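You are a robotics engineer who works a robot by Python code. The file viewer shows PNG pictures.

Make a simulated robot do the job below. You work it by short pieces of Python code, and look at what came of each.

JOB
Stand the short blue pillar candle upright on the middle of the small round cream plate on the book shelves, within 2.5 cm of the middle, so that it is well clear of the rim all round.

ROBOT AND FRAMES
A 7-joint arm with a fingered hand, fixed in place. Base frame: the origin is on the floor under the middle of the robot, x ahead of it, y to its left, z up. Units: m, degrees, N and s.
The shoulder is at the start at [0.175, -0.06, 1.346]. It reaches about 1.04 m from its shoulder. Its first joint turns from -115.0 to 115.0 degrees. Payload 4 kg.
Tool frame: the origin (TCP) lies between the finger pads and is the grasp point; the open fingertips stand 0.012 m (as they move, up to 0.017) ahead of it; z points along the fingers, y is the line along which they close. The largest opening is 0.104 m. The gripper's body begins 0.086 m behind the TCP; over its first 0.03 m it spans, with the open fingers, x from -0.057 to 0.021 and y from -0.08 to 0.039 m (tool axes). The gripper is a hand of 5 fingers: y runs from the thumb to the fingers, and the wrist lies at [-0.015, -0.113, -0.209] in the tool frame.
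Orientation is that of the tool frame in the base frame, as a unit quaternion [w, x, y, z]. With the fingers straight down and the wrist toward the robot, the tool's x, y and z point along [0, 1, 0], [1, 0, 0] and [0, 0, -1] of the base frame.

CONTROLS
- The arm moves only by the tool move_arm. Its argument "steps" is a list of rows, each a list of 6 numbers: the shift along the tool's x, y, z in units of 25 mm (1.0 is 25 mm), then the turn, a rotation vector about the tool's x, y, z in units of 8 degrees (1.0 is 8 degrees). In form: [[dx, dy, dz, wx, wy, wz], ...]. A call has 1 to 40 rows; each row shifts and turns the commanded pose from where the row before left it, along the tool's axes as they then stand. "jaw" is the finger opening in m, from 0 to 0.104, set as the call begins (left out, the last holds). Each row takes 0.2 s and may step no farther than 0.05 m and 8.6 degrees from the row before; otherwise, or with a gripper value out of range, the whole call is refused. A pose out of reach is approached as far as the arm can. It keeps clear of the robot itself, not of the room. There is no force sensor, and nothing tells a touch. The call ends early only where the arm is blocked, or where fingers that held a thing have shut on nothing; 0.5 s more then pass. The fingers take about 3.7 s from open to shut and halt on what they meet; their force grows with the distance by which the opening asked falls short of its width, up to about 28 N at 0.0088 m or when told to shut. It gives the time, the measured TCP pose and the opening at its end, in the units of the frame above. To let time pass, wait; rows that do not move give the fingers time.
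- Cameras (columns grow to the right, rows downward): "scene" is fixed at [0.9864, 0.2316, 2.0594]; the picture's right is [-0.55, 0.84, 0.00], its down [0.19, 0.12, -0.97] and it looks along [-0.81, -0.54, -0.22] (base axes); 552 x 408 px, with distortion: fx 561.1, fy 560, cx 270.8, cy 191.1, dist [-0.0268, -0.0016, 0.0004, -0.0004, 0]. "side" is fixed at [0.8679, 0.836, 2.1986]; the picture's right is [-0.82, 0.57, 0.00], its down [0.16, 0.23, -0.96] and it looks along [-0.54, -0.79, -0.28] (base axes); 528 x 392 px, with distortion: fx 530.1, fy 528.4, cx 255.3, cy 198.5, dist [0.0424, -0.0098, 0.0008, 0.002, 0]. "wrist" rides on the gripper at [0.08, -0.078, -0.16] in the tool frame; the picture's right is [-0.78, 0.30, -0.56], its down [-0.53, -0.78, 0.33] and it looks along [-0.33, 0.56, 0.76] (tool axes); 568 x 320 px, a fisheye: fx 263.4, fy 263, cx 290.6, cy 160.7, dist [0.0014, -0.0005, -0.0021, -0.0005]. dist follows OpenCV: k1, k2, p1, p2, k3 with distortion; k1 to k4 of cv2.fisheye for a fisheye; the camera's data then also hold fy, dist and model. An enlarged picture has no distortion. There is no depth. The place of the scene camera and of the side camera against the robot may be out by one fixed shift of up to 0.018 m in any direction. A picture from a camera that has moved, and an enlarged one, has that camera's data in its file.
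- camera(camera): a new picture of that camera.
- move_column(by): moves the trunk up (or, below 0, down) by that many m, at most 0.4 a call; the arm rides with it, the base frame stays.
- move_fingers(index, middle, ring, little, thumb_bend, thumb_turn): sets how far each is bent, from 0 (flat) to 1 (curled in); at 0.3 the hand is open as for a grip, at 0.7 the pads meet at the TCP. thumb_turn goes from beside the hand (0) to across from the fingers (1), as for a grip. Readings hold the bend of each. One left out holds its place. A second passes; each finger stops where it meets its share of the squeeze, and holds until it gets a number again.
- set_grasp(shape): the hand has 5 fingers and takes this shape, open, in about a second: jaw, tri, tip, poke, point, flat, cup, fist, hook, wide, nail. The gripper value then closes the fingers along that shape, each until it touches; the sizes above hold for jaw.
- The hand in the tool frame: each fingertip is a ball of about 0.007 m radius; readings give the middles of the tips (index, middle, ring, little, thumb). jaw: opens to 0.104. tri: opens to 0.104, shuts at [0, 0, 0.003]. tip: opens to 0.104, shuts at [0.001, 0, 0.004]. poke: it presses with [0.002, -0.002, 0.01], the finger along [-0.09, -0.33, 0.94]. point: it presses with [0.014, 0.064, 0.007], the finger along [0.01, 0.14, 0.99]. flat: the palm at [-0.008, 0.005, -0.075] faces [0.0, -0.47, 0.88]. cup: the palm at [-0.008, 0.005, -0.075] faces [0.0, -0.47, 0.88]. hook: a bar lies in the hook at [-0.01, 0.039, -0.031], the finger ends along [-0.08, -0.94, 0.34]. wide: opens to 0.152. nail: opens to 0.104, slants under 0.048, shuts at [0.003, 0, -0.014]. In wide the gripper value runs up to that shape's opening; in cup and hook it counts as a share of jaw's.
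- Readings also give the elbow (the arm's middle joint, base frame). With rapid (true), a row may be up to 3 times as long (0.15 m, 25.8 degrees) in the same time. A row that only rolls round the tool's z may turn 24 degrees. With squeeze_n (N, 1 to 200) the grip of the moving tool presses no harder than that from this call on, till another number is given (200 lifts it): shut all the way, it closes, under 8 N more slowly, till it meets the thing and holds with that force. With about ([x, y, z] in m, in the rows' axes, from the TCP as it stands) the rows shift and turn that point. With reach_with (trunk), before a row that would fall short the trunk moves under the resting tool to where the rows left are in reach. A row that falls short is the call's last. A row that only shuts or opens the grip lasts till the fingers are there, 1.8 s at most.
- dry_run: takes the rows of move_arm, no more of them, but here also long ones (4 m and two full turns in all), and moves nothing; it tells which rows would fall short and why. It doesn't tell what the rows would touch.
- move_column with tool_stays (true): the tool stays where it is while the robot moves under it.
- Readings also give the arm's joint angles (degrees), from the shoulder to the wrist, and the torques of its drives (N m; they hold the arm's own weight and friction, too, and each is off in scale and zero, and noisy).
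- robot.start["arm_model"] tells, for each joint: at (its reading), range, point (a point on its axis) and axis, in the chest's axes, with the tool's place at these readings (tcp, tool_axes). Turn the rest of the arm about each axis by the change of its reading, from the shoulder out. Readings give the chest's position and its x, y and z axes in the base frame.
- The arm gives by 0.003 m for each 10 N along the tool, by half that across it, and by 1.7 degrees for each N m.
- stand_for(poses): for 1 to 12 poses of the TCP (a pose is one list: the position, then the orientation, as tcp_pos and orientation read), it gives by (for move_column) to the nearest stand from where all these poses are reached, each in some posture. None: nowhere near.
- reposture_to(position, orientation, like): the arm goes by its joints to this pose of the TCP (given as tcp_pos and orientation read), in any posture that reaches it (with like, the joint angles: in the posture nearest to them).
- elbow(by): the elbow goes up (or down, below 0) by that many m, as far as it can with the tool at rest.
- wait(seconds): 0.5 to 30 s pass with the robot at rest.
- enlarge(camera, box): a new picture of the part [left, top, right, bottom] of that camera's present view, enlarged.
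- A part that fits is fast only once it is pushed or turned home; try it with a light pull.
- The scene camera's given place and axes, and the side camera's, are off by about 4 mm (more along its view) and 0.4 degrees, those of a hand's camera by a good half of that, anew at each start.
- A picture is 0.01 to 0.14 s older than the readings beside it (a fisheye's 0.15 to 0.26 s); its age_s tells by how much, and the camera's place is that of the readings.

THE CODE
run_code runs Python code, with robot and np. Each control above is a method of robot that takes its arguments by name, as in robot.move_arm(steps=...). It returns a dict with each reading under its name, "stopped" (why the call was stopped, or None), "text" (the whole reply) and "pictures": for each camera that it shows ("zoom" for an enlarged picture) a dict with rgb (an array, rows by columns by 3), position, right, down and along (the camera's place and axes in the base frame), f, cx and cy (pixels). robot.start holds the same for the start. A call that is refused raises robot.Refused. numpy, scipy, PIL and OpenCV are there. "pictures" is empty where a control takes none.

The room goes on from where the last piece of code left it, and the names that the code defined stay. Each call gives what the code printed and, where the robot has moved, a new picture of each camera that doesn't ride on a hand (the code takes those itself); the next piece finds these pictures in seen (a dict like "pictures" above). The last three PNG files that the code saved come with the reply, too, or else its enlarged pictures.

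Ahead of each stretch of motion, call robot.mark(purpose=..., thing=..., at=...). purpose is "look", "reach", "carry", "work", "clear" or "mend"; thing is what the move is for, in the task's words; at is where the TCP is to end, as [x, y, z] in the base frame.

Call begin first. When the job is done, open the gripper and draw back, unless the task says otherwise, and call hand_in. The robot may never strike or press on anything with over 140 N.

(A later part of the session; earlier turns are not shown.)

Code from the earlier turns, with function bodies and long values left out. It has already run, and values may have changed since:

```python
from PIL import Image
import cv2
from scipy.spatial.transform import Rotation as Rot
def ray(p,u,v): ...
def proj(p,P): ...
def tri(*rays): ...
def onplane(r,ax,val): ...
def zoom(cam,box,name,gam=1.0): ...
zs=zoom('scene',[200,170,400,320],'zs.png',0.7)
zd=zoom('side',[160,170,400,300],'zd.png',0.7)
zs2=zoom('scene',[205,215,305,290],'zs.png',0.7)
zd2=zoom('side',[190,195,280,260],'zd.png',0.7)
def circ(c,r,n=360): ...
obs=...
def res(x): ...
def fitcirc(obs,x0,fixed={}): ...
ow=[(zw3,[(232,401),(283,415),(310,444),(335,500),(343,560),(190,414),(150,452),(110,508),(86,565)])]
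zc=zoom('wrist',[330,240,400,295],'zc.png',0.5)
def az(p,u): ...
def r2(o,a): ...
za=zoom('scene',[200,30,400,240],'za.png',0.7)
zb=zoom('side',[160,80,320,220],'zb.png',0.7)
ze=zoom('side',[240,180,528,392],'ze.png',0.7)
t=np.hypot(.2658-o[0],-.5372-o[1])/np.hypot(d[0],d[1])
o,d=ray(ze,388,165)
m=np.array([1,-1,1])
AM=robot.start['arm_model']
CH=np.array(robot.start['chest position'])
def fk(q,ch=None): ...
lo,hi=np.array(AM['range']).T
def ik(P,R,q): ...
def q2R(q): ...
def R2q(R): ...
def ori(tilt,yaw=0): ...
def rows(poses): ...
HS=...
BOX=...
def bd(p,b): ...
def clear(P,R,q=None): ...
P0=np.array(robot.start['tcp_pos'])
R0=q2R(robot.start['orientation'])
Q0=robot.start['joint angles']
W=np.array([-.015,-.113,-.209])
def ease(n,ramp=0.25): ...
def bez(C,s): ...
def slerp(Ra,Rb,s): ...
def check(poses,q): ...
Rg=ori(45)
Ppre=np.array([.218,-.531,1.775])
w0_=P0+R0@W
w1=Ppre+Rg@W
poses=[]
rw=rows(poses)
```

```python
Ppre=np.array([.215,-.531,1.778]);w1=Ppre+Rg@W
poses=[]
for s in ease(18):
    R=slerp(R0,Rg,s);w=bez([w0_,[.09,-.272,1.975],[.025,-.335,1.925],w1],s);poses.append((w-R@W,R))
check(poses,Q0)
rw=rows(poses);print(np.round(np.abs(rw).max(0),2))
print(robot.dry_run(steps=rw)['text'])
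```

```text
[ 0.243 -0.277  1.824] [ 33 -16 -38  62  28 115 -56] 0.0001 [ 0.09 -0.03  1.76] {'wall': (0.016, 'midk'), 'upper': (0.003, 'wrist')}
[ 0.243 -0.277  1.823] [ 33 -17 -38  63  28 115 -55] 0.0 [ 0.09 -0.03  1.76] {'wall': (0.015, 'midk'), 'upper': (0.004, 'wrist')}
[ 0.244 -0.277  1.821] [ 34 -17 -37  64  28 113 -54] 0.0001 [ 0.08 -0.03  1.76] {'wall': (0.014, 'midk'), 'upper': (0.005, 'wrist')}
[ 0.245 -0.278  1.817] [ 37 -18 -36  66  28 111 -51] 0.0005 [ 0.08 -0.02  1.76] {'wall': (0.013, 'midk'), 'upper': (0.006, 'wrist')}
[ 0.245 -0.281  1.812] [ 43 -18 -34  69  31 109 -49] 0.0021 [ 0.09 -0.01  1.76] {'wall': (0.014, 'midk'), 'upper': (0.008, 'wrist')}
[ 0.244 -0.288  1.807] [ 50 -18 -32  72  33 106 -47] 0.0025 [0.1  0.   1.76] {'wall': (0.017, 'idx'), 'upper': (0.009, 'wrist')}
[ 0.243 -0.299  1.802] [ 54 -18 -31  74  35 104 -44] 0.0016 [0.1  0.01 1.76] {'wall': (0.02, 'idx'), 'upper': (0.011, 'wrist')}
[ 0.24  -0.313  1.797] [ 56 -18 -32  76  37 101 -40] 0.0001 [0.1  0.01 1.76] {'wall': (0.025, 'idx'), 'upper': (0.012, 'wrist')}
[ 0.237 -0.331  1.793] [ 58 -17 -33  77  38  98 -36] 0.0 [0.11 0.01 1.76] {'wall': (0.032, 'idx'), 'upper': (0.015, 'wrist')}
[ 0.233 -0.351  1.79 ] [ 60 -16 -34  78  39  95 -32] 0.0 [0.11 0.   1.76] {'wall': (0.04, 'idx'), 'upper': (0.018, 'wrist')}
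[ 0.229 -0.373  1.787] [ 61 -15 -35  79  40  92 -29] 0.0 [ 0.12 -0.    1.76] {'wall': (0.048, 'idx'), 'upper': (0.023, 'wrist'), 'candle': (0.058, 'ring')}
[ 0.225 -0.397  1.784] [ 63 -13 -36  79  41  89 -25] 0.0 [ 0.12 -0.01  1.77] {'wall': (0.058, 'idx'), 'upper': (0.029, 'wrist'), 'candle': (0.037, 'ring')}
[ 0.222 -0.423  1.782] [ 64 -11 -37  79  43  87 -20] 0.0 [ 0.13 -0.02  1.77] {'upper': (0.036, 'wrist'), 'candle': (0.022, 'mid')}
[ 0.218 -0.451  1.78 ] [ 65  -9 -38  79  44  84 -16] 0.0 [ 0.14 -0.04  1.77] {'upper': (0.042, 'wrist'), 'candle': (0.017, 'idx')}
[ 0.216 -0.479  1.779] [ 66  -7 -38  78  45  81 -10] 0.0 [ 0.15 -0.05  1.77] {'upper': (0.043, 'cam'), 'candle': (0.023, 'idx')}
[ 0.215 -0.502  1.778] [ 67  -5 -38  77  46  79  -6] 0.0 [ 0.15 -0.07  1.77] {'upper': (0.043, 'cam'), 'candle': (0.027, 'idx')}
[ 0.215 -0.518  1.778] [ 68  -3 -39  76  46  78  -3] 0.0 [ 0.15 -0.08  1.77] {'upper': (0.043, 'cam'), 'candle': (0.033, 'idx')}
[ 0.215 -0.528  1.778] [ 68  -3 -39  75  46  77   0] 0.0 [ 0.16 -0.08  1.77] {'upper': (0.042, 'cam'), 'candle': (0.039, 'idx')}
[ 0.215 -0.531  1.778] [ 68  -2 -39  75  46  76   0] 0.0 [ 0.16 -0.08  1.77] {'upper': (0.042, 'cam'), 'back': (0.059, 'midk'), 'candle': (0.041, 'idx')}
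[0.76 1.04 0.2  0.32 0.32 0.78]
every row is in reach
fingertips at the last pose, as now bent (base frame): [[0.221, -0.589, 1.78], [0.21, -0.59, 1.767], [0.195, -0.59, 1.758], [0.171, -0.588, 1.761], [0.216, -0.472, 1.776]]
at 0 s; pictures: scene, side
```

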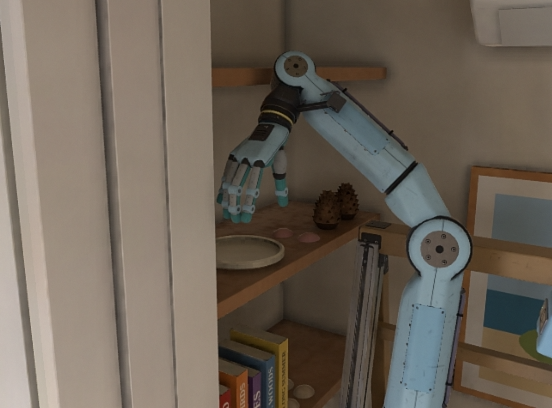

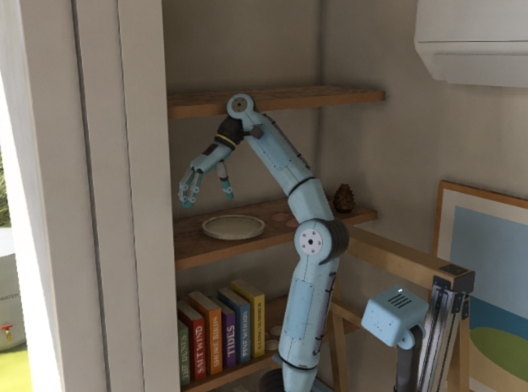

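```python
poses=[]
for s in ease(18):
    R=slerp(R0,Rg,s);w=bez([w0_,[.08,-.272,1.96],[.025,-.328,1.922],w1],s);poses.append((w-R@W,R))
rw=rows(poses)
print([ (clear(P,R)['upper'][0],clear(P,R)['wall'][0],clear(P,R)['candle'][0]) for P,R in poses])
t=robot.dry_run(steps=rw)['text'];print(t)
if t.startswith('every row'):
    robot.mark(purpose='reach',thing='short blue pillar candle',at=Ppre.tolist())
    r=robot.move_arm(steps=rw,jaw=0.104);print(r['text'])
    w1p=robot.camera(camera='wrist')['pictures']['wrist']
    Image.fromarray((255*(w1p['rgb']/255.)**.7).astype(np.uint8)).resize((1136,640),Image.LANCZOS).save('w1.png')
```

```text
[(0.003, 0.016, 0.185), (0.004, 0.016, 0.184), (0.005, 0.015, 0.181), (0.007, 0.015, 0.175), (0.009, 0.017, 0.166), (0.012, 0.021, 0.151), (0.015, 0.025, 0.134), (0.019, 0.03, 0.116), (0.022, 0.036, 0.096), (0.026, 0.043, 0.078), (0.029, 0.052, 0.06), (0.034, 0.06, 0.041), (0.04, 0.069, 0.024), (0.045, 0.077, 0.016), (0.045, 0.085, 0.022), (0.044, 0.091, 0.027), (0.043, 0.095, 0.033), (0.042, 0.097, 0.039), (0.042, 0.098, 0.041)]
every row is in reach
fingertips at the last pose, as now bent (base frame): [[0.221, -0.589, 1.78], [0.21, -0.59, 1.767], [0.195, -0.59, 1.758], [0.171, -0.588, 1.761], [0.216, -0.472, 1.777]]
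clock: 4.8
tcp_pos: [0.2153, -0.5304, 1.7762]
orientation: [-0.001, 0.924, -0.001, 0.382]
gripper_width: 0.1037
shape: jaw
bend: [0.3, 0.3, 0.3, 0.3, 0.3, 0.97]
fingertips: [[0.0061, 0.0579, 0.0024], [-0.0108, 0.0596, 0.0038], [-0.028, 0.0596, 0.0001], [-0.0428, 0.0571, -0.0194], [0.0002, -0.0592, 0.0024]]
joint angles: [70.6, -2.4, -35.6, 75.4, 45.6, 76.3, 0.5]
joint torques: [-0.33, -10.49, 0.13, -6.22, 0.86, -0.92, 0.14]
elbow: [0.1568, -0.0812, 1.7722]
joints allow a turn about the tool's z of: [70.0, -80.0]
trunk travel left (down, up): [-0.881, 0.029]
chest position: [0.1758, -0.0014, 1.3448]
chest axes: [[1.0, 0.0, -0.0002], [0.0, 1.0, 0.0006], [0.0002, -0.0006, 1.0]]
at 5 s; pictures: scene, side, w1.png
```

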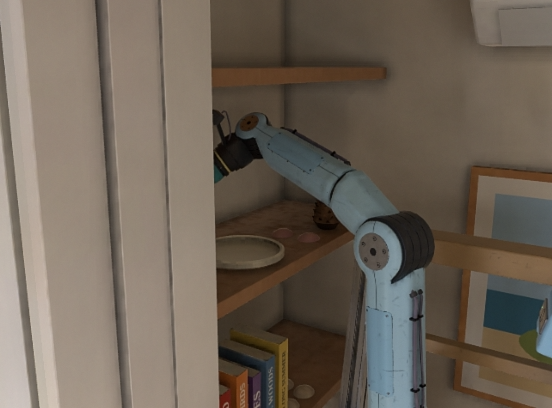

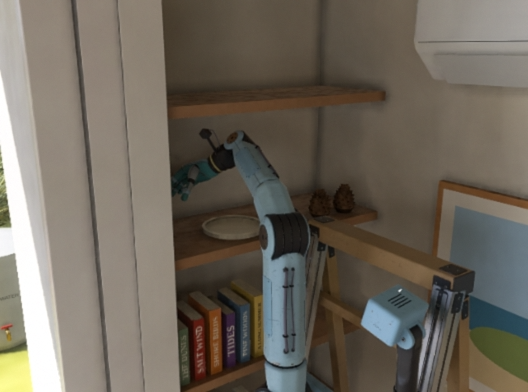

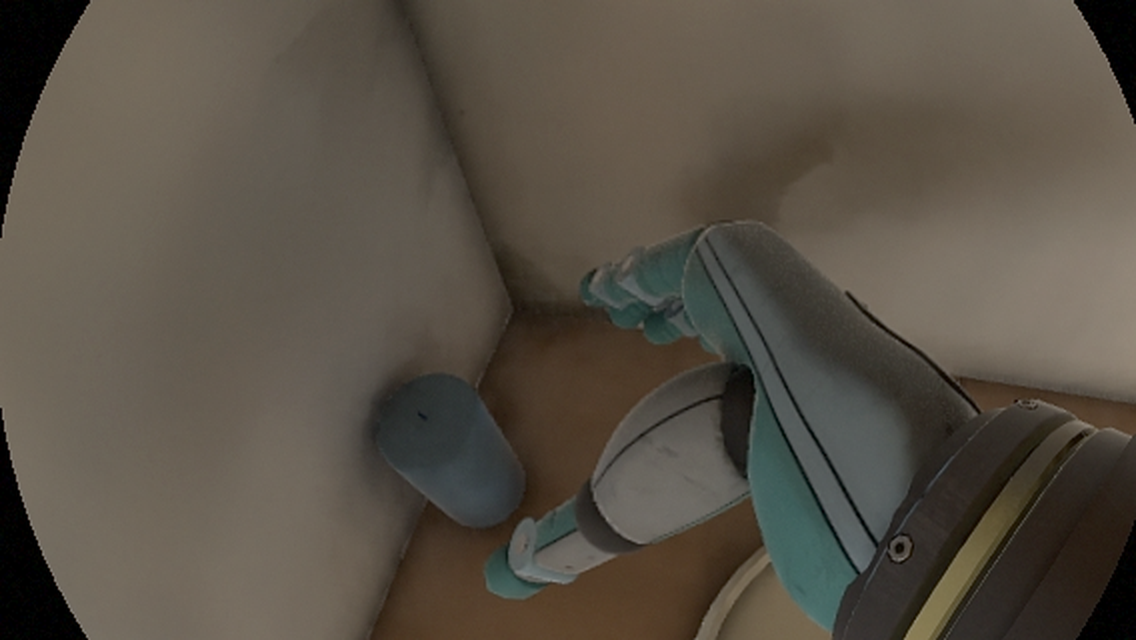

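```python
zc1=zoom('wrist',[175,175,280,275],'zc1.png',0.5)
zp1=zoom('wrist',[200,140,480,320],'zp1.png',0.5)
```

```text
zc1.png (568, 568, 3) {'position': array([ 0.1603, -0.4518,  1.9482]), 'right': array([-0.9433, -0.2949, -0.1527]), 'down': array([-0.1445,  0.7784, -0.611 ]), 'along': array([ 0.2991, -0.5542, -0.7768]), 'f': 1223.8, 'cx': 617.0, 'cy': -55.1, 'age_s': 0.164}
zp1.png (568, 568, 3) {'position': array([ 0.1603, -0.4518,  1.9482]), 'right': array([-0.9433, -0.2949, -0.1527]), 'down': array([-0.1445,  0.7784, -0.611 ]), 'along': array([ 0.2991, -0.5542, -0.7768]), 'f': 388.5, 'cx': 160.1, 'cy': 130.8, 'age_s': 0.164}
at 5 s; pictures: zc1.png, zp1.png
```

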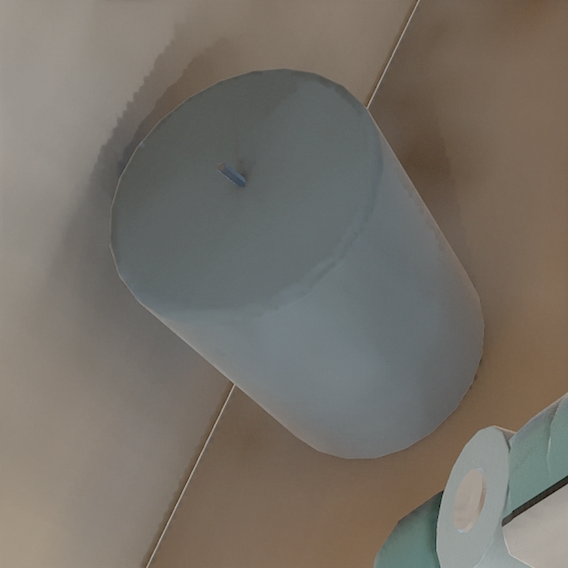

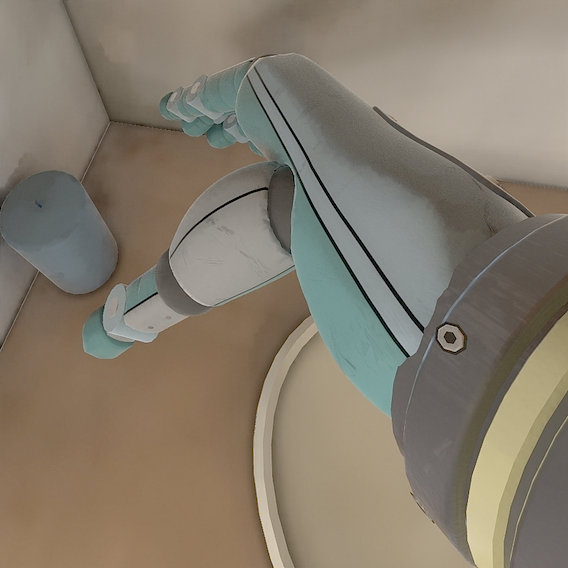

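```python
b0=(zc,[(92,235),(94,265),(105,302),(124,336),(148,358),(172,367)])
b1=(zc1,[(484,325),(481,358),(464,399),(431,433),(389,455),(348,458),(322,451)])
xb,e=fitcirc([b0,b1],[.292,-.53,1.65,.027]);print(xb,e)
print(fitcirc([b1],[.292,-.53,1.65,.027],{2:1.65}))
t1=(zc1,[(280,69),(323,77),(358,99),(382,160),(235,77),(190,97),(148,134),(120,180),(111,228),(117,272),(140,300)])
print(fitcirc([t1],[.292,-.53,1.73,.027],{3:xb[3]}))
print(fitcirc([t1],[.292,-.53,1.73,.027],{0:xb[0]}))
print([np.round(onplane(ray(zc1,*u),2,xb[2]),4) for u in [(418,2),(368,106),(233,386),(148,566)]],onplane(ray(zp1,110,121),2,xb[2]))
op=(zp1,[(308,317),(283,345),(264,385),(254,435),(254,480),(262,525),(274,565)])
print(fitcirc([op]+ow,[.055,-.46,1.667,.097]))
print(fitcirc([op]+ow+obs,[.055,-.46,1.667,.097]))
Pm=np.array(r['tcp_pos']);Rm=q2R(r['orientation'])
print(proj(zp1,Pm+np.array(r['fingertips'])@Rm.T))
```

```text
[ 0.29396484 -0.52754229  1.65246495  0.02763128] [-0.1  0.6  1.2  2.   2.5  2.8 -2.4 -2.5 -2.2 -2.  -1.  -0.1  0.7]
(array([ 0.29752868, -0.52800691,  1.65      ,  0.02790532]), array([-0. , -0. ,  0.1, -0.1,  0.1, -0. ,  0. ]))
(array([ 0.29506918, -0.52689763,  1.74200835,  0.02763128]), array([-0.1, -0.2,  0. ,  0.1, -0.1,  0.2,  0.2,  0.1, -0.3,  0.2, -0.2]))
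(array([ 0.29396484, -0.52628225,  1.74370129,  0.02740247]), array([-0.1, -0.2,  0. ,  0.2, -0.1,  0.2,  0.2,  0.1, -0.3,  0.2, -0.2]))
[array([ 0.3292, -0.6299,  1.6525]), array([ 0.3293, -0.592 ,  1.6525]), array([ 0.3295, -0.5082,  1.6525]), array([ 0.3292, -0.4651,  1.6525])] [ 0.3295166  -0.66544094  1.65246495]
(array([ 0.05223779, -0.46238626,  1.66458792,  0.09841048]), array([ 0.1,  0.2,  0.3,  1. ,  1.3,  0.3, -0.7, -0.8, -2.5, -2. ,  0.8,
        1.3,  2.1, -0.2,  0.7, -1.4]))
(array([ 0.05453836, -0.46055286,  1.66773045,  0.09653264]), array([ 1.6,  1. ,  0.4,  0.4,  0.2, -1.1, -2.4, -0.8, -3.1, -2.6,  0.4,
        1.1,  2.8,  1.1,  2.6,  1.2,  0.1, -2.2,  1.6, -1.2,  3.1, -0.2,
       -1.7, -2.8, -1.2,  0.2,  0.4, -0.3,  1.6, -0.8, -0.1]))
[[174.99976326 111.03225475]
 [195.85970508 125.33784593]
 [220.73295544 138.54629859]
 [261.09821236 144.82060663]
 [108.74831942 328.3815522 ]]
at 5 s; pictures: none, as the robot has not moved
```

```python
C=np.array([.295,-.528,1.713])
Pg=C-Rg@np.array([-.006,0,.008])
poses=[(bez([Pm,[.26,-.528,1.752],Pg],s),slerp(Rm,Rg,s)) for s in ease(9,.35)]
check(poses,r['joint angles'])
robot.mark(purpose='reach',thing='short blue pillar candle',at=Pg.tolist())
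r=robot.move_arm(steps=rows(poses),jaw=0.085);print(Pg,r['text'])
zg=zoom('wrist',[190,100,420,320],'zg.png',0.5)
```

```text
[ 0.215 -0.53   1.776] [ 71  -2 -36  76  46  76   0] 0.0 [ 0.16 -0.08  1.77] {'upper': (0.044, 'cam'), 'candle': (0.04, 'idx')}
[ 0.218 -0.53   1.775] [ 70  -3 -35  76  45  76   0] 0.0 [ 0.16 -0.08  1.77] {'upper': (0.045, 'cam'), 'candle': (0.038, 'idx')}
[ 0.225 -0.53   1.771] [ 70  -3 -34  77  45  74   1] 0.0 [ 0.16 -0.08  1.77] {'upper': (0.049, 'cam'), 'candle': (0.032, 'idx')}
[ 0.236 -0.529  1.764] [ 69  -4 -33  79  43  72   2] 0.0 [ 0.16 -0.07  1.77] {'upper': (0.056, 'cam'), 'candle': (0.024, 'idx')}
[ 0.25  -0.529  1.755] [ 68  -5 -31  82  42  69   3] 0.0 [ 0.15 -0.06  1.77] {'candle': (0.017, 'idx')}
[ 0.264 -0.528  1.746] [ 67  -6 -30  84  41  66   3] 0.0 [ 0.15 -0.06  1.77] {'wall': (0.049, 'idx'), 'candle': (0.01, 'idxk')}
[ 0.277 -0.528  1.737] [ 66  -7 -28  86  40  64   4] 0.0 [ 0.15 -0.05  1.77] {'wall': (0.036, 'idx'), 'shelf': (0.058, 'ring'), 'candle': (0.006, 'idxk')}
[ 0.286 -0.528  1.729] [ 66  -8 -27  88  39  61   4] 0.0 [ 0.15 -0.05  1.77] {'wall': (0.026, 'idx'), 'shelf': (0.05, 'ring'), 'candle': (0.006, 'idxk')}
[ 0.292 -0.528  1.724] [ 65  -8 -27  89  39  60   5] 0.0001 [ 0.15 -0.05  1.77] {'wall': (0.021, 'idx'), 'shelf': (0.046, 'ring'), 'candle': (0.006, 'idxk')}
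[ 0.294 -0.528  1.723] [ 65  -8 -26  89  39  60   5] 0.0 [ 0.15 -0.05  1.77] {'wall': (0.019, 'idx'), 'shelf': (0.044, 'ring'), 'candle': (0.006, 'idxk')}
[ 0.29358579 -0.528       1.72289949] clock: 7.3
tcp_pos: [0.2914, -0.5281, 1.7235]
orientation: [-0.001, 0.924, -0.001, 0.382]
gripper_width: 0.0867
shape: jaw
bend: [0.37, 0.37, 0.37, 0.38, 0.36, 0.98]
fingertips: [[0.0064, 0.0503, 0.0045], [-0.0112, 0.0493, 0.0044], [-0.027, 0.0501, 0.0003], [-0.0429, 0.0498, -0.0159], [0.0, -0.0506, 0.0028]]
joint angles: [64.9, -7.8, -26.9, 88.9, 38.7, 60.3, 5.1]
joint torques: [-0.63, -9.34, 0.52, -7.19, 0.72, -1.0, 0.09]
elbow: [0.15, -0.0482, 1.7718]
joints allow a turn about the tool's z of: [90.0, -100.0]
trunk travel left (down, up): [-0.881, 0.029]
chest position: [0.1758, -0.0014, 1.3448]
chest axes: [[1.0, 0.0, -0.0003], [0.0, 1.0, 0.0006], [0.0003, -0.0006, 1.0]]
zg.png (568, 568, 3) {'position': array([ 0.2369, -0.4494,  1.8944]), 'right': array([-0.9433, -0.2934, -0.1556]), 'down': array([-0.1419,  0.7795, -0.6101]), 'along': array([ 0.3003, -0.5533, -0.7769]), 'f': 522.7, 'cx': 242.2, 'cy': 150.0, 'age_s': 0.18}
at 7 s; pictures: scene, side, zg.png
```

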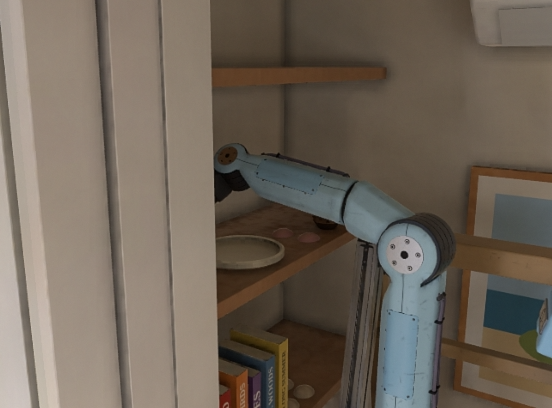

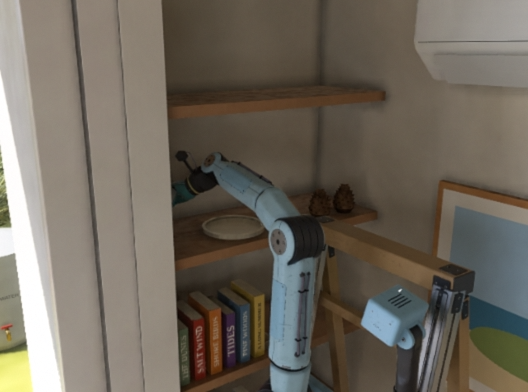

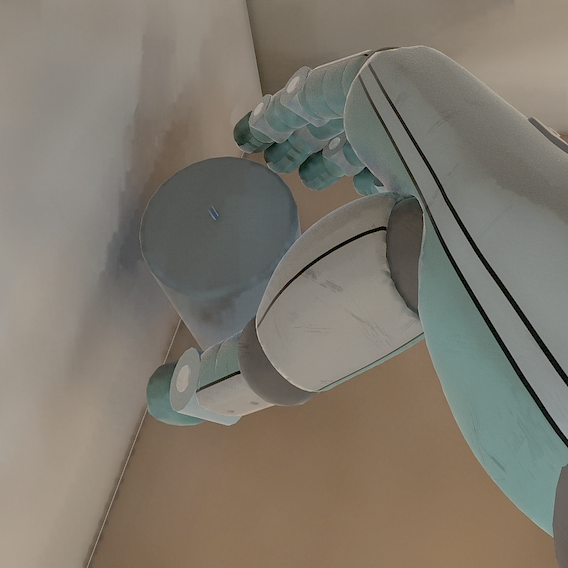

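```python
zg2=zoom('wrist',[230,155,330,245],'zg2.png',0.5)
t2=(zg,[(226,157),(260,164),(285,182),(298,212),(190,165),(160,186),(143,213),(140,238),(147,264)])
print(fitcirc([t2],[.292,-.53,1.74,.027],{3:.0277}))
print(fitcirc([t1,t2],[.292,-.53,1.74,.027]))
print(tri(ray(zc1,242,183),ray(zg,217,218)))
Pm=np.array(r['tcp_pos']);Rm=q2R(r['orientation']);T=Pm+np.array(r['fingertips'])@Rm.T
print(T,proj(zg,T))
print([np.round(onplane(ray(zg,*u),2,1.651),4) for u in [(180,320),(85,565)]])
```

```text
zg2.png (568, 568, 3) {'position': array([ 0.2369, -0.4494,  1.8944]), 'right': array([-0.9433, -0.2934, -0.1556]), 'down': array([-0.1419,  0.7795, -0.6101]), 'along': array([ 0.3003, -0.5533, -0.7769]), 'f': 1424.9, 'cx': 345.7, 'cy': 58.5, 'age_s': 0.18}
(array([ 0.29569711, -0.52771808,  1.7405036 ,  0.0277    ]), array([-0.1, -0.3,  0. ,  0.2,  0. ,  0.1,  0.2, -0.1, -0.1]))
(array([ 0.29510102, -0.5269109 ,  1.74199294,  0.02755226]), array([ 0. , -0.1,  0.1,  0.3, -0.1,  0.2,  0.2,  0.1, -0.2,  0.3, -0.1,
       -0.1, -0.3, -0.1,  0. , -0. ,  0.1,  0.1, -0.2, -0.3]))
(array([ 0.29477418, -0.52680281,  1.7443504 ]), [np.float64(1.5416836187788857e-05), np.float64(1.541683618774604e-05)])
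[[ 0.29905473 -0.57841164  1.72470162]
 [ 0.28652329 -0.57736577  1.7123469 ]
 [ 0.27243982 -0.57812893  1.70409078]
 [ 0.24974234 -0.57780495  1.70433449]
 [ 0.29343208 -0.47749717  1.72164963]] [[255.45449717 136.21589001]
 [286.06770031 159.84853115]
 [319.22638367 174.38972675]
 [371.68383113 182.98503196]
 [185.13414758 386.59980031]]
[array([ 0.3301, -0.5168,  1.651 ]), array([ 0.3314, -0.4186,  1.651 ])]
at 7 s; pictures: zg2.png
```

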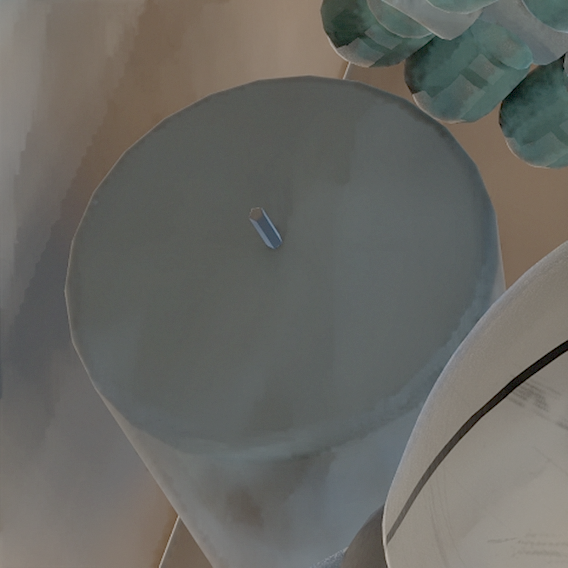

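```python
Pg2=Pm+np.array([.005,.0005,-.005])
robot.mark(purpose='reach',thing='short blue pillar candle',at=Pg2.tolist())
r=robot.move_arm(steps=rows([(Pm,Rm),(Pg2,Rm)])+[[0]*6]*7,jaw=0.0,squeeze_n=15);print(r['text'])
zg3=zoom('wrist',[190,100,420,320],'zg.png',0.5)
zg4=zoom('wrist',[230,155,330,245],'zg2.png',0.5)
```

```text
clock: 9.5
tcp_pos: [0.2985, -0.5281, 1.719]
orientation: [-0.001, 0.925, -0.001, 0.381]
gripper_width: 0.0488
shape: jaw
bend: [0.52, 0.5, 0.54, 0.45, 0.51, 1.0]
fingertips: [[0.0062, 0.03, 0.0036], [-0.0109, 0.033, 0.0026], [-0.0275, 0.0285, 0.0001], [-0.0421, 0.0415, -0.012], [0.0005, -0.0319, 0.0024]]
joint angles: [64.6, -8.1, -26.2, 90.0, 38.3, 59.0, 5.3]
joint torques: [-0.17, -8.35, 0.42, -7.1, 0.7, -1.02, 0.15]
elbow: [0.1478, -0.0459, 1.769]
joints allow a turn about the tool's z of: [90.0, -100.0]
trunk travel left (down, up): [-0.881, 0.029]
chest position: [0.1759, -0.0013, 1.3448]
chest axes: [[1.0, 0.0, -0.0003], [0.0, 1.0, 0.0005], [0.0003, -0.0005, 1.0]]
zg.png (568, 568, 3) {'position': array([ 0.2428, -0.4506,  1.889 ]), 'right': array([-0.9441, -0.2924, -0.1521]), 'down': array([-0.1432,  0.7797, -0.6096]), 'along': array([ 0.2968, -0.5537, -0.778 ]), 'f': 522.7, 'cx': 242.2, 'cy': 150.0, 'age_s': 0.17}
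zg2.png (568, 568, 3) {'position': array([ 0.2428, -0.4506,  1.889 ]), 'right': array([-0.9441, -0.2924, -0.1521]), 'down': array([-0.1432,  0.7797, -0.6096]), 'along': array([ 0.2968, -0.5537, -0.778 ]), 'f': 1424.9, 'cx': 345.7, 'cy': 58.5, 'age_s': 0.17}
at 9 s; pictures: scene, side, zg.png, zg2.png
```

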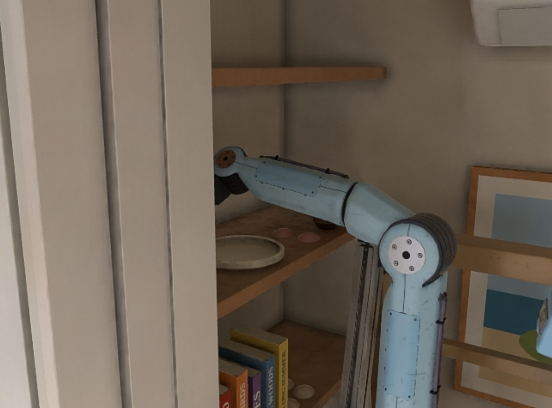

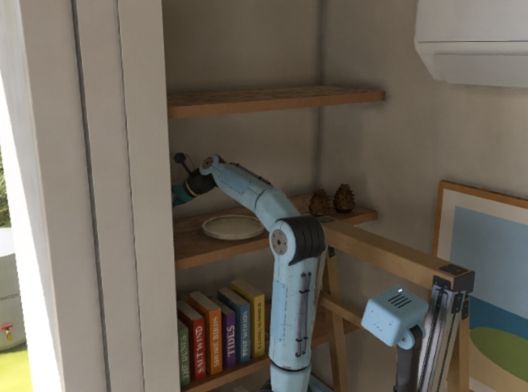

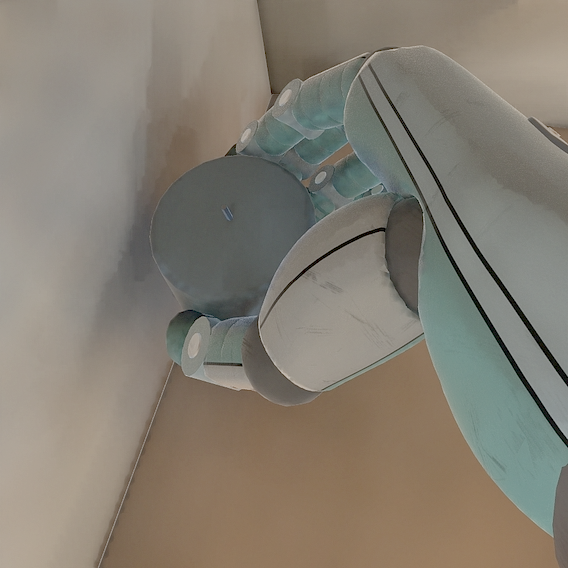

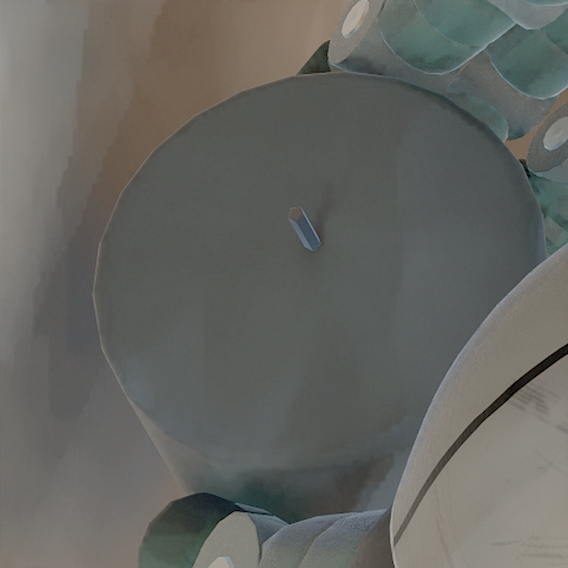

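```python
t3=(zg4,[(338,72),(394,80),(447,99),(492,130),(525,173),(543,220),(285,77),(235,93),(190,120),(150,155),(120,197),(100,245),(93,295),(100,345)])
xt,e=fitcirc([t3],[.295,-.53,1.74,.027],{3:.0276});print(xt,e)
Pm=np.array(r['tcp_pos']);Rm=q2R(r['orientation']);Pgrasp,Rgrasp=Pm.copy(),Rm.copy()
foot_t=Rm.T@(np.array([xt[0],xt[1],1.651])-Pm);top_t=Rm.T@(xt[:3]-Pm);print(foot_t,top_t)
PL=np.array([.0545,-.461,1.657])
BOX.pop('candle',None)
Rp=Rot.from_euler('z',-15,degrees=True).as_matrix()@Rm
f0=Pm+Rm@foot_t;f1=PL+[0,0,.025]
Cc=[f0,f0+[-.008,0,.06],[.15,-.49,1.715],f1+[.01,-.003,.035],f1]
ss=np.linspace(0,1,400);pp=np.array([bez(Cc,s) for s in ss]);L=np.r_[0,np.cumsum(np.linalg.norm(np.diff(pp,axis=0),axis=1))]
poses=[]
for s in ease(18,.35):
    f=bez(Cc,np.interp(s*L[-1],L,ss));R=slerp(Rm,Rp,s);poses.append((f-R@foot_t,R))
print(np.round([P+R@foot_t for P,R in poses],3))
check(poses,r['joint angles'])
rw=rows(poses);print(robot.dry_run(steps=rw)['text'])
```

```text
[ 0.2940828  -0.52643368  1.74107848  0.0276    ] [ 0.  -0.2 -0.2 -0.   0.   0.2  0.2  0.2  0.   0.  -0.1 -0.1 -0.1  0. ]
[-0.05103207 -0.00148403  0.0451643 ] [ 0.01240958 -0.00171913 -0.01878283]
[[ 0.294 -0.526  1.651]
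 [ 0.294 -0.526  1.653]
 [ 0.292 -0.526  1.658]
 [ 0.288 -0.525  1.667]
 [ 0.279 -0.523  1.676]
 [ 0.266 -0.52   1.686]
 [ 0.247 -0.515  1.694]
 [ 0.225 -0.509  1.7  ]
 [ 0.202 -0.503  1.704]
 [ 0.18  -0.497  1.707]
 [ 0.157 -0.491  1.709]
 [ 0.134 -0.484  1.709]
 [ 0.111 -0.478  1.708]
 [ 0.091 -0.472  1.705]
 [ 0.076 -0.467  1.701]
 [ 0.064 -0.464  1.695]
 [ 0.058 -0.462  1.689]
 [ 0.055 -0.461  1.684]
 [ 0.054 -0.461  1.682]]
[ 0.298 -0.528  1.719] [ 65  -8 -26  90  38  59   5] 0.0 [ 0.15 -0.05  1.77] {'wall': (0.014, 'idx'), 'shelf': (0.04, 'ring')}
[ 0.298 -0.528  1.721] [ 65  -8 -26  90  38  59   6] 0.0 [ 0.15 -0.05  1.77] {'wall': (0.015, 'idx'), 'shelf': (0.042, 'ring')}
[ 0.297 -0.528  1.726] [ 65  -8 -26  89  38  60   6] 0.0 [ 0.15 -0.05  1.77] {'wall': (0.016, 'idx'), 'shelf': (0.047, 'ring')}
[ 0.292 -0.527  1.735] [ 65  -8 -26  87  37  61   7] 0.0 [ 0.15 -0.05  1.77] {'wall': (0.021, 'idx'), 'shelf': (0.056, 'ring')}
[ 0.284 -0.525  1.744] [ 66  -8 -27  86  37  62   8] 0.0 [ 0.15 -0.05  1.77] {'wall': (0.031, 'idx')}
[ 0.27  -0.522  1.754] [ 66  -8 -28  84  37  64   9] 0.0 [ 0.15 -0.05  1.77] {'wall': (0.045, 'idx')}
[ 0.251 -0.517  1.762] [ 67  -9 -29  83  37  66   9] 0.0 [ 0.15 -0.04  1.77] {'upper': (0.058, 'cam')}
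[ 0.229 -0.511  1.768] [ 68  -9 -31  83  37  67   8] 0.0 [ 0.14 -0.04  1.77] {'upper': (0.052, 'cam')}
[ 0.207 -0.505  1.772] [ 69  -9 -32  82  37  69   7] 0.0 [ 0.14 -0.03  1.77] {'upper': (0.047, 'cam')}
[ 0.184 -0.499  1.775] [ 70 -10 -34  82  37  71   6] 0.0 [ 0.14 -0.03  1.77] {'upper': (0.045, 'cam')}
[ 0.161 -0.493  1.777] [ 71 -10 -36  81  38  72   5] 0.0 [ 0.14 -0.03  1.77] {'upper': (0.043, 'cam')}
[ 0.138 -0.487  1.777] [ 72 -10 -39  81  38  74   4] 0.0 [ 0.14 -0.03  1.77] {'upper': (0.043, 'cam')}
[ 0.115 -0.48   1.776] [ 73 -10 -41  81  39  75   2] 0.0 [ 0.14 -0.03  1.77] {'upper': (0.044, 'cam')}
[ 0.095 -0.475  1.773] [ 74 -10 -43  81  40  76   1] 0.0 [ 0.14 -0.02  1.77] {'upper': (0.047, 'cam')}
[ 0.08  -0.47   1.769] [ 74 -10 -45  81  40  76  -1] 0.0 [ 0.14 -0.02  1.77] {'upper': (0.051, 'cam')}
[ 0.068 -0.467  1.763] [ 75 -10 -46  82  40  76  -2] 0.0 [ 0.13 -0.02  1.77] {'upper': (0.057, 'cam')}
[ 0.062 -0.465  1.757] [ 75 -11 -46  83  40  76  -3] 0.0 [ 0.13 -0.02  1.77] {'plate': (0.058, 'ring')}
[ 0.059 -0.464  1.752] [ 75 -11 -46  84  40  75  -3] 0.0001 [ 0.13 -0.02  1.77] {'plate': (0.053, 'ring')}
[ 0.058 -0.464  1.75 ] [ 75 -11 -46  85  40  75  -3] 0.0 [ 0.13 -0.02  1.77] {'plate': (0.051, 'ring')}
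every row is in reach
fingertips at the last pose, as now bent (base frame): [[0.057, -0.495, 1.751], [0.044, -0.494, 1.74], [0.031, -0.486, 1.73], [0.01, -0.494, 1.729], [0.069, -0.434, 1.748]]
at 9 s; pictures: scene, side
```

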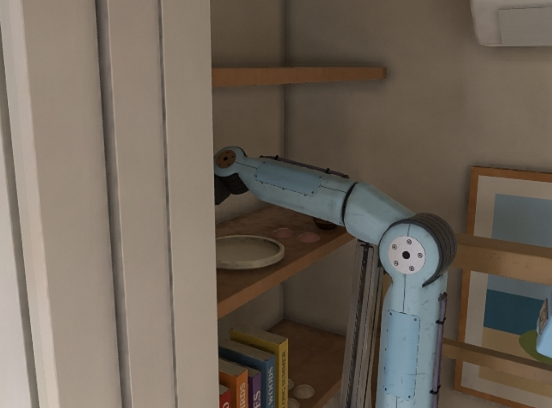

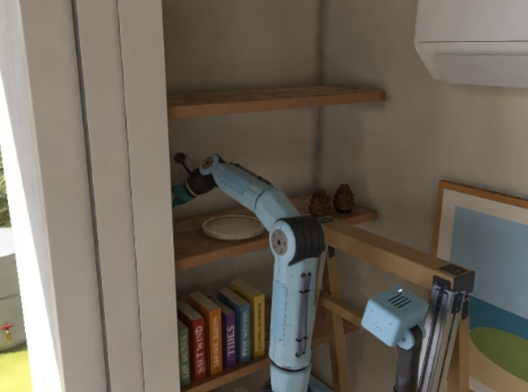

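```python
robot.mark(purpose='carry',thing='short blue pillar candle',at=poses[-1][0].tolist())
r=robot.move_arm(steps=rw);print(poses[-1][0],r['text'])
h_s=zoom('scene',[195,175,315,275],'zs.png',0.6)
h_d=zoom('side',[180,165,290,250],'zd.png',0.6)
h_w=zoom('wrist',[150,70,420,320],'zg.png',0.5)
```

```text
[ 0.05833541 -0.4637528   1.75      ] clock: 13.6
tcp_pos: [0.0564, -0.4631, 1.7503]
orientation: [0.052, 0.917, -0.119, 0.376]
gripper_width: 0.0468
shape: jaw
bend: [0.54, 0.51, 0.54, 0.45, 0.52, 1.0]
fingertips: [[0.0063, 0.028, 0.0033], [-0.0106, 0.0319, 0.0034], [-0.0275, 0.0285, 0.0001], [-0.0421, 0.0415, -0.012], [0.0002, -0.0316, 0.0033]]
joint angles: [78.6, -10.4, -44.3, 84.8, 41.5, 75.3, -4.6]
joint torques: [-0.38, -5.99, 1.02, -6.99, 1.23, -0.97, 0.09]
elbow: [0.1358, -0.017, 1.7687]
joints allow a turn about the tool's z of: [80.0, -60.0]
trunk travel left (down, up): [-0.881, 0.029]
chest position: [0.1756, -0.0013, 1.3452]
chest axes: [[1.0, 0.0, -0.0002], [0.0, 1.0, 0.0005], [0.0002, -0.0005, 1.0]]
zs.png (411, 552, 3) {'position': array([0.9864, 0.2316, 2.0594]), 'right': array([-0.5496,  0.8354,  0.    ]), 'down': array([ 0.1857,  0.1221, -0.975 ]), 'along': array([-0.8146, -0.5358, -0.2222]), 'f': 2298.3, 'cx': 340.8, 'cy': 65.9, 'age_s': 0.113}
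zd.png (393, 528, 3) {'position': array([0.8679, 0.836 , 2.1986]), 'right': array([-0.8237,  0.567 ,  0.    ]), 'down': array([ 0.1587,  0.2306, -0.96  ]), 'along': array([-0.5444, -0.7908, -0.2799]), 'f': 2441.5, 'cx': 357.4, 'cy': 154.8, 'age_s': 0.12}
zg.png (568, 568, 3) {'position': array([ 0.022 , -0.3731,  1.9191]), 'right': array([-0.9878, -0.042 , -0.1497]), 'down': array([ 0.0597,  0.7865, -0.6148]), 'along': array([ 0.1435, -0.6162, -0.7744]), 'f': 432.4, 'cx': 298.4, 'cy': 200.9, 'age_s': 0.186}
at 14 s; pictures: scene, side, zs.png, zd.png, zg.png
```

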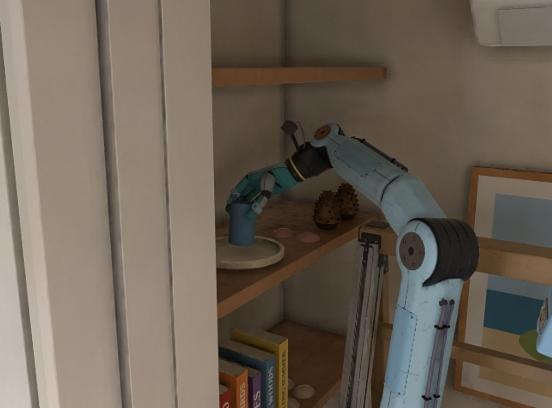

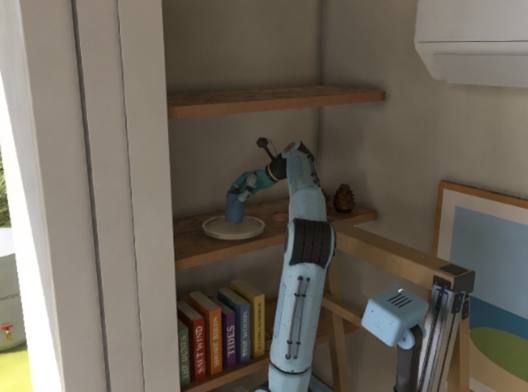

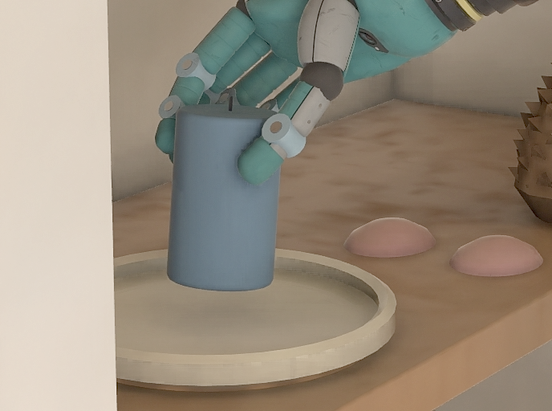

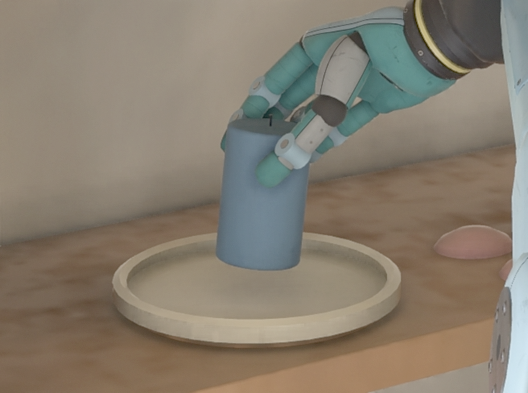

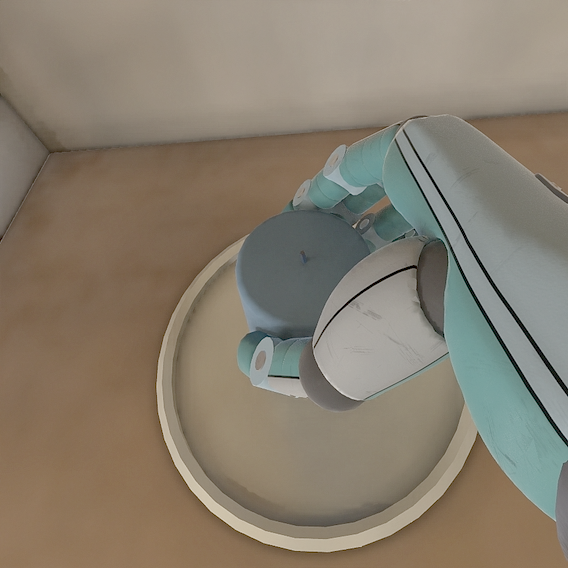

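```python
k_s=zoom('scene',[200,193,292,261],'zs.png',0.6)
k_d=zoom('side',[192,181,280,247],'zd.png',0.6)
def edges(p,v0,v1,uc):
    im=p['rgb'].astype(float);m=(im[...,2]-im[...,0])/(im.sum(2)+1)
    out=[]
    for v in range(v0,v1,4):
        row=m[v];a=uc
        while row[a]>0:a-=1
        b=uc
        while row[b]>0:b+=1
        out.append((v,a+(0-row[a])/(row[a+1]-row[a]),b-(0-row[b])/(row[b-1]-row[b])))
    return np.array(out)
def axis_plane(p,E):
    ns=[]
    for k in (1,2):
        c=np.polyfit(E[:,0],E[:,k],1)
        d0=ray(p,np.polyval(c,E[0,0]),E[0,0])[1];d1=ray(p,np.polyval(c,E[-1,0]),E[-1,0])[1]
        n=np.cross(d0,d1);ns.append(n/np.linalg.norm(n))
    return ns
ns=axis_plane(h_s,edges(h_s,186,272,222))+axis_plane(h_d,edges(h_d,190,254,260))
ax=np.linalg.svd(np.array(ns))[2][-1];ax*=np.sign(ax[2]);print(ax,np.degrees(np.arccos(ax[2])))
print('wick base',tri(ray(h_s,230,111),ray(h_d,271,126)),tri(ray(h_s,230,111),ray(h_d,271,126),ray(h_w,306,261)))
oh=(h_w,[(158,380),(163,335),(186,290),(215,258),(165,438),(190,486),(229,524),(280,547),(333,551),(385,538),(430,508),(462,468)])
print(fitcirc([oh],[.055,-.46,1.667,.097],{3:.0965}))
print(fitcirc([oh,op]+ow,[.055,-.46,1.667,.097]))
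```

```text
zs.png (411, 552, 3) {'position': array([0.9864, 0.2316, 2.0594]), 'right': array([-0.5496,  0.8354,  0.    ]), 'down': array([ 0.1857,  0.1221, -0.975 ]), 'along': array([-0.8146, -0.5358, -0.2222]), 'f': 3366.0, 'cx': 424.7, 'cy': -10.5, 'age_s': 0.113}
zd.png (393, 528, 3) {'position': array([0.8679, 0.836 , 2.1986]), 'right': array([-0.8237,  0.567 ,  0.    ]), 'down': array([ 0.1587,  0.2306, -0.96  ]), 'along': array([-0.5444, -0.7908, -0.2799]), 'f': 3145.1, 'cx': 378.6, 'cy': 104.3, 'age_s': 0.12}
[-0.12492035 -0.00179701  0.99216515] 7.176902362682275
wick base (array([ 0.04692726, -0.45558017,  1.77128557]), [np.float64(0.0009069732989319523), np.float64(0.0009069732989321415)]) (array([ 0.04454285, -0.45896042,  1.77061259]), [np.float64(0.0018647185551088582), np.float64(0.0004998272585273287), np.float64(0.0014101871280127994)])
(array([ 0.05533658, -0.46557656,  1.66424893,  0.0965    ]), array([-0.5,  1.1,  0.1, -0.6,  0. , -0.3, -0.1,  0. ,  0. ,  0.3,  0. ,
       -0.2]))
(array([ 0.05548587, -0.4640893 ,  1.66215115,  0.09592351]), array([ 0.5,  2.6,  2. ,  1.6,  0.4, -0.6, -1.1, -1.4, -1.6, -1. , -0.8,
       -0.5, -1.1, -1.4, -1.2, -0. ,  1. ,  0.8,  0.6, -2.1, -3.6, -2.2,
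        2. ,  3.7,  1.8,  0.8,  3.3,  2.9]))
at 14 s; pictures: zs.png, zd.png
```

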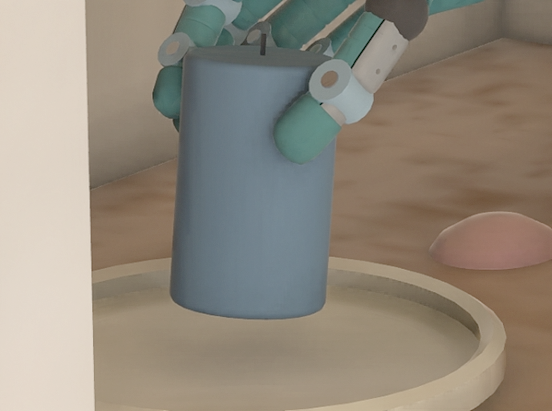

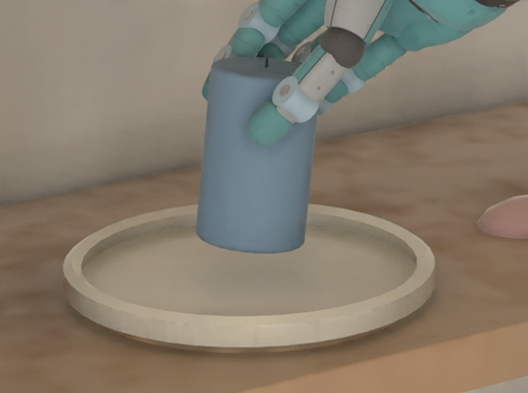

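```python
def circ3(c,n,r,N=720):
    a=np.cross(n,[0,1,0]);a/=np.linalg.norm(a);b=np.cross(n,a);t=np.linspace(0,2*np.pi,N,endpoint=False)
    return c+r*(np.outer(np.cos(t),a)+np.outer(np.sin(t),b))
# axis line from the silhouettes
def axis_fit(views):
    A=[];b=[];NS=[]
    for p,v0,v1,uc in views:
        n=axis_plane(p,edges(p,v0,v1,uc));NS+=n
        for k,s in zip(n,(1,-1)):A.append(np.r_[k,s]);b.append(k@p['position'])
    ax=np.linalg.svd(np.array(NS))[2][-1];ax*=np.sign(ax[2])
    A.append([0,0,1,0]);b.append(1.7);x=np.linalg.lstsq(np.array(A),np.array(b),rcond=None)[0]
    return ax,x[:3],abs(x[3])
ax2,c2,r2_=axis_fit([(k_s,170,298,250),(k_d,150,236,252)]);print(ax2,c2,r2_)
for p,vb in ((k_s,319),(k_d,253)):
    ts=np.linspace(-.04,0,401);v=[proj(p,circ3(c2+ax2*t,ax2,.0272))[:,1].max() for t in ts];t=ts[np.argmin(np.abs(np.array(v)-vb))];print('foot',c2+ax2*t)
print(fitcirc([(k_d,[(63,262),(435,262),(250,329),(110,222),(385,221),(190,207),(315,205)]),(k_s,[(506,336),(400,264),(95,271),(330,257)])],[.055,-.46,1.667,.097]))
for nm,p in (('o1.png',zs2),('o2.png',zd2)):
    im=cv2.resize(np.clip((p['rgb'].astype(float)-30)*2.2,0,255).astype(np.uint8),None,fx=2,fy=2,interpolation=cv2.INTER_CUBIC)
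    Image.fromarray(im).save(nm)
k_w=zoom('wrist',[200,230,330,320],'zg.png',0.7)
```

```text
[-0.11606415  0.00825412  0.99320742] [ 0.05843009 -0.45311709  1.69999883] 0.027324316719762726
foot [ 0.06042639 -0.45325906  1.68291566]
foot [ 0.06024069 -0.45324586  1.68450479]
(array([ 0.05750796, -0.45885179,  1.66968455,  0.09588171]), array([-0.7, -0.3,  1.4,  1.5,  0. ,  0.1,  0.8, -0.3,  0.9, -1. , -0.5]))
zg.png (568, 568, 3) {'position': array([ 0.022 , -0.3731,  1.9191]), 'right': array([-0.9878, -0.042 , -0.1497]), 'down': array([ 0.0597,  0.7865, -0.6148]), 'along': array([ 0.1435, -0.6162, -0.7744]), 'f': 971.3, 'cx': 400.5, 'cy': -200.5, 'age_s': 0.186}
at 14 s; pictures: o1.png, o2.png, zg.png
```

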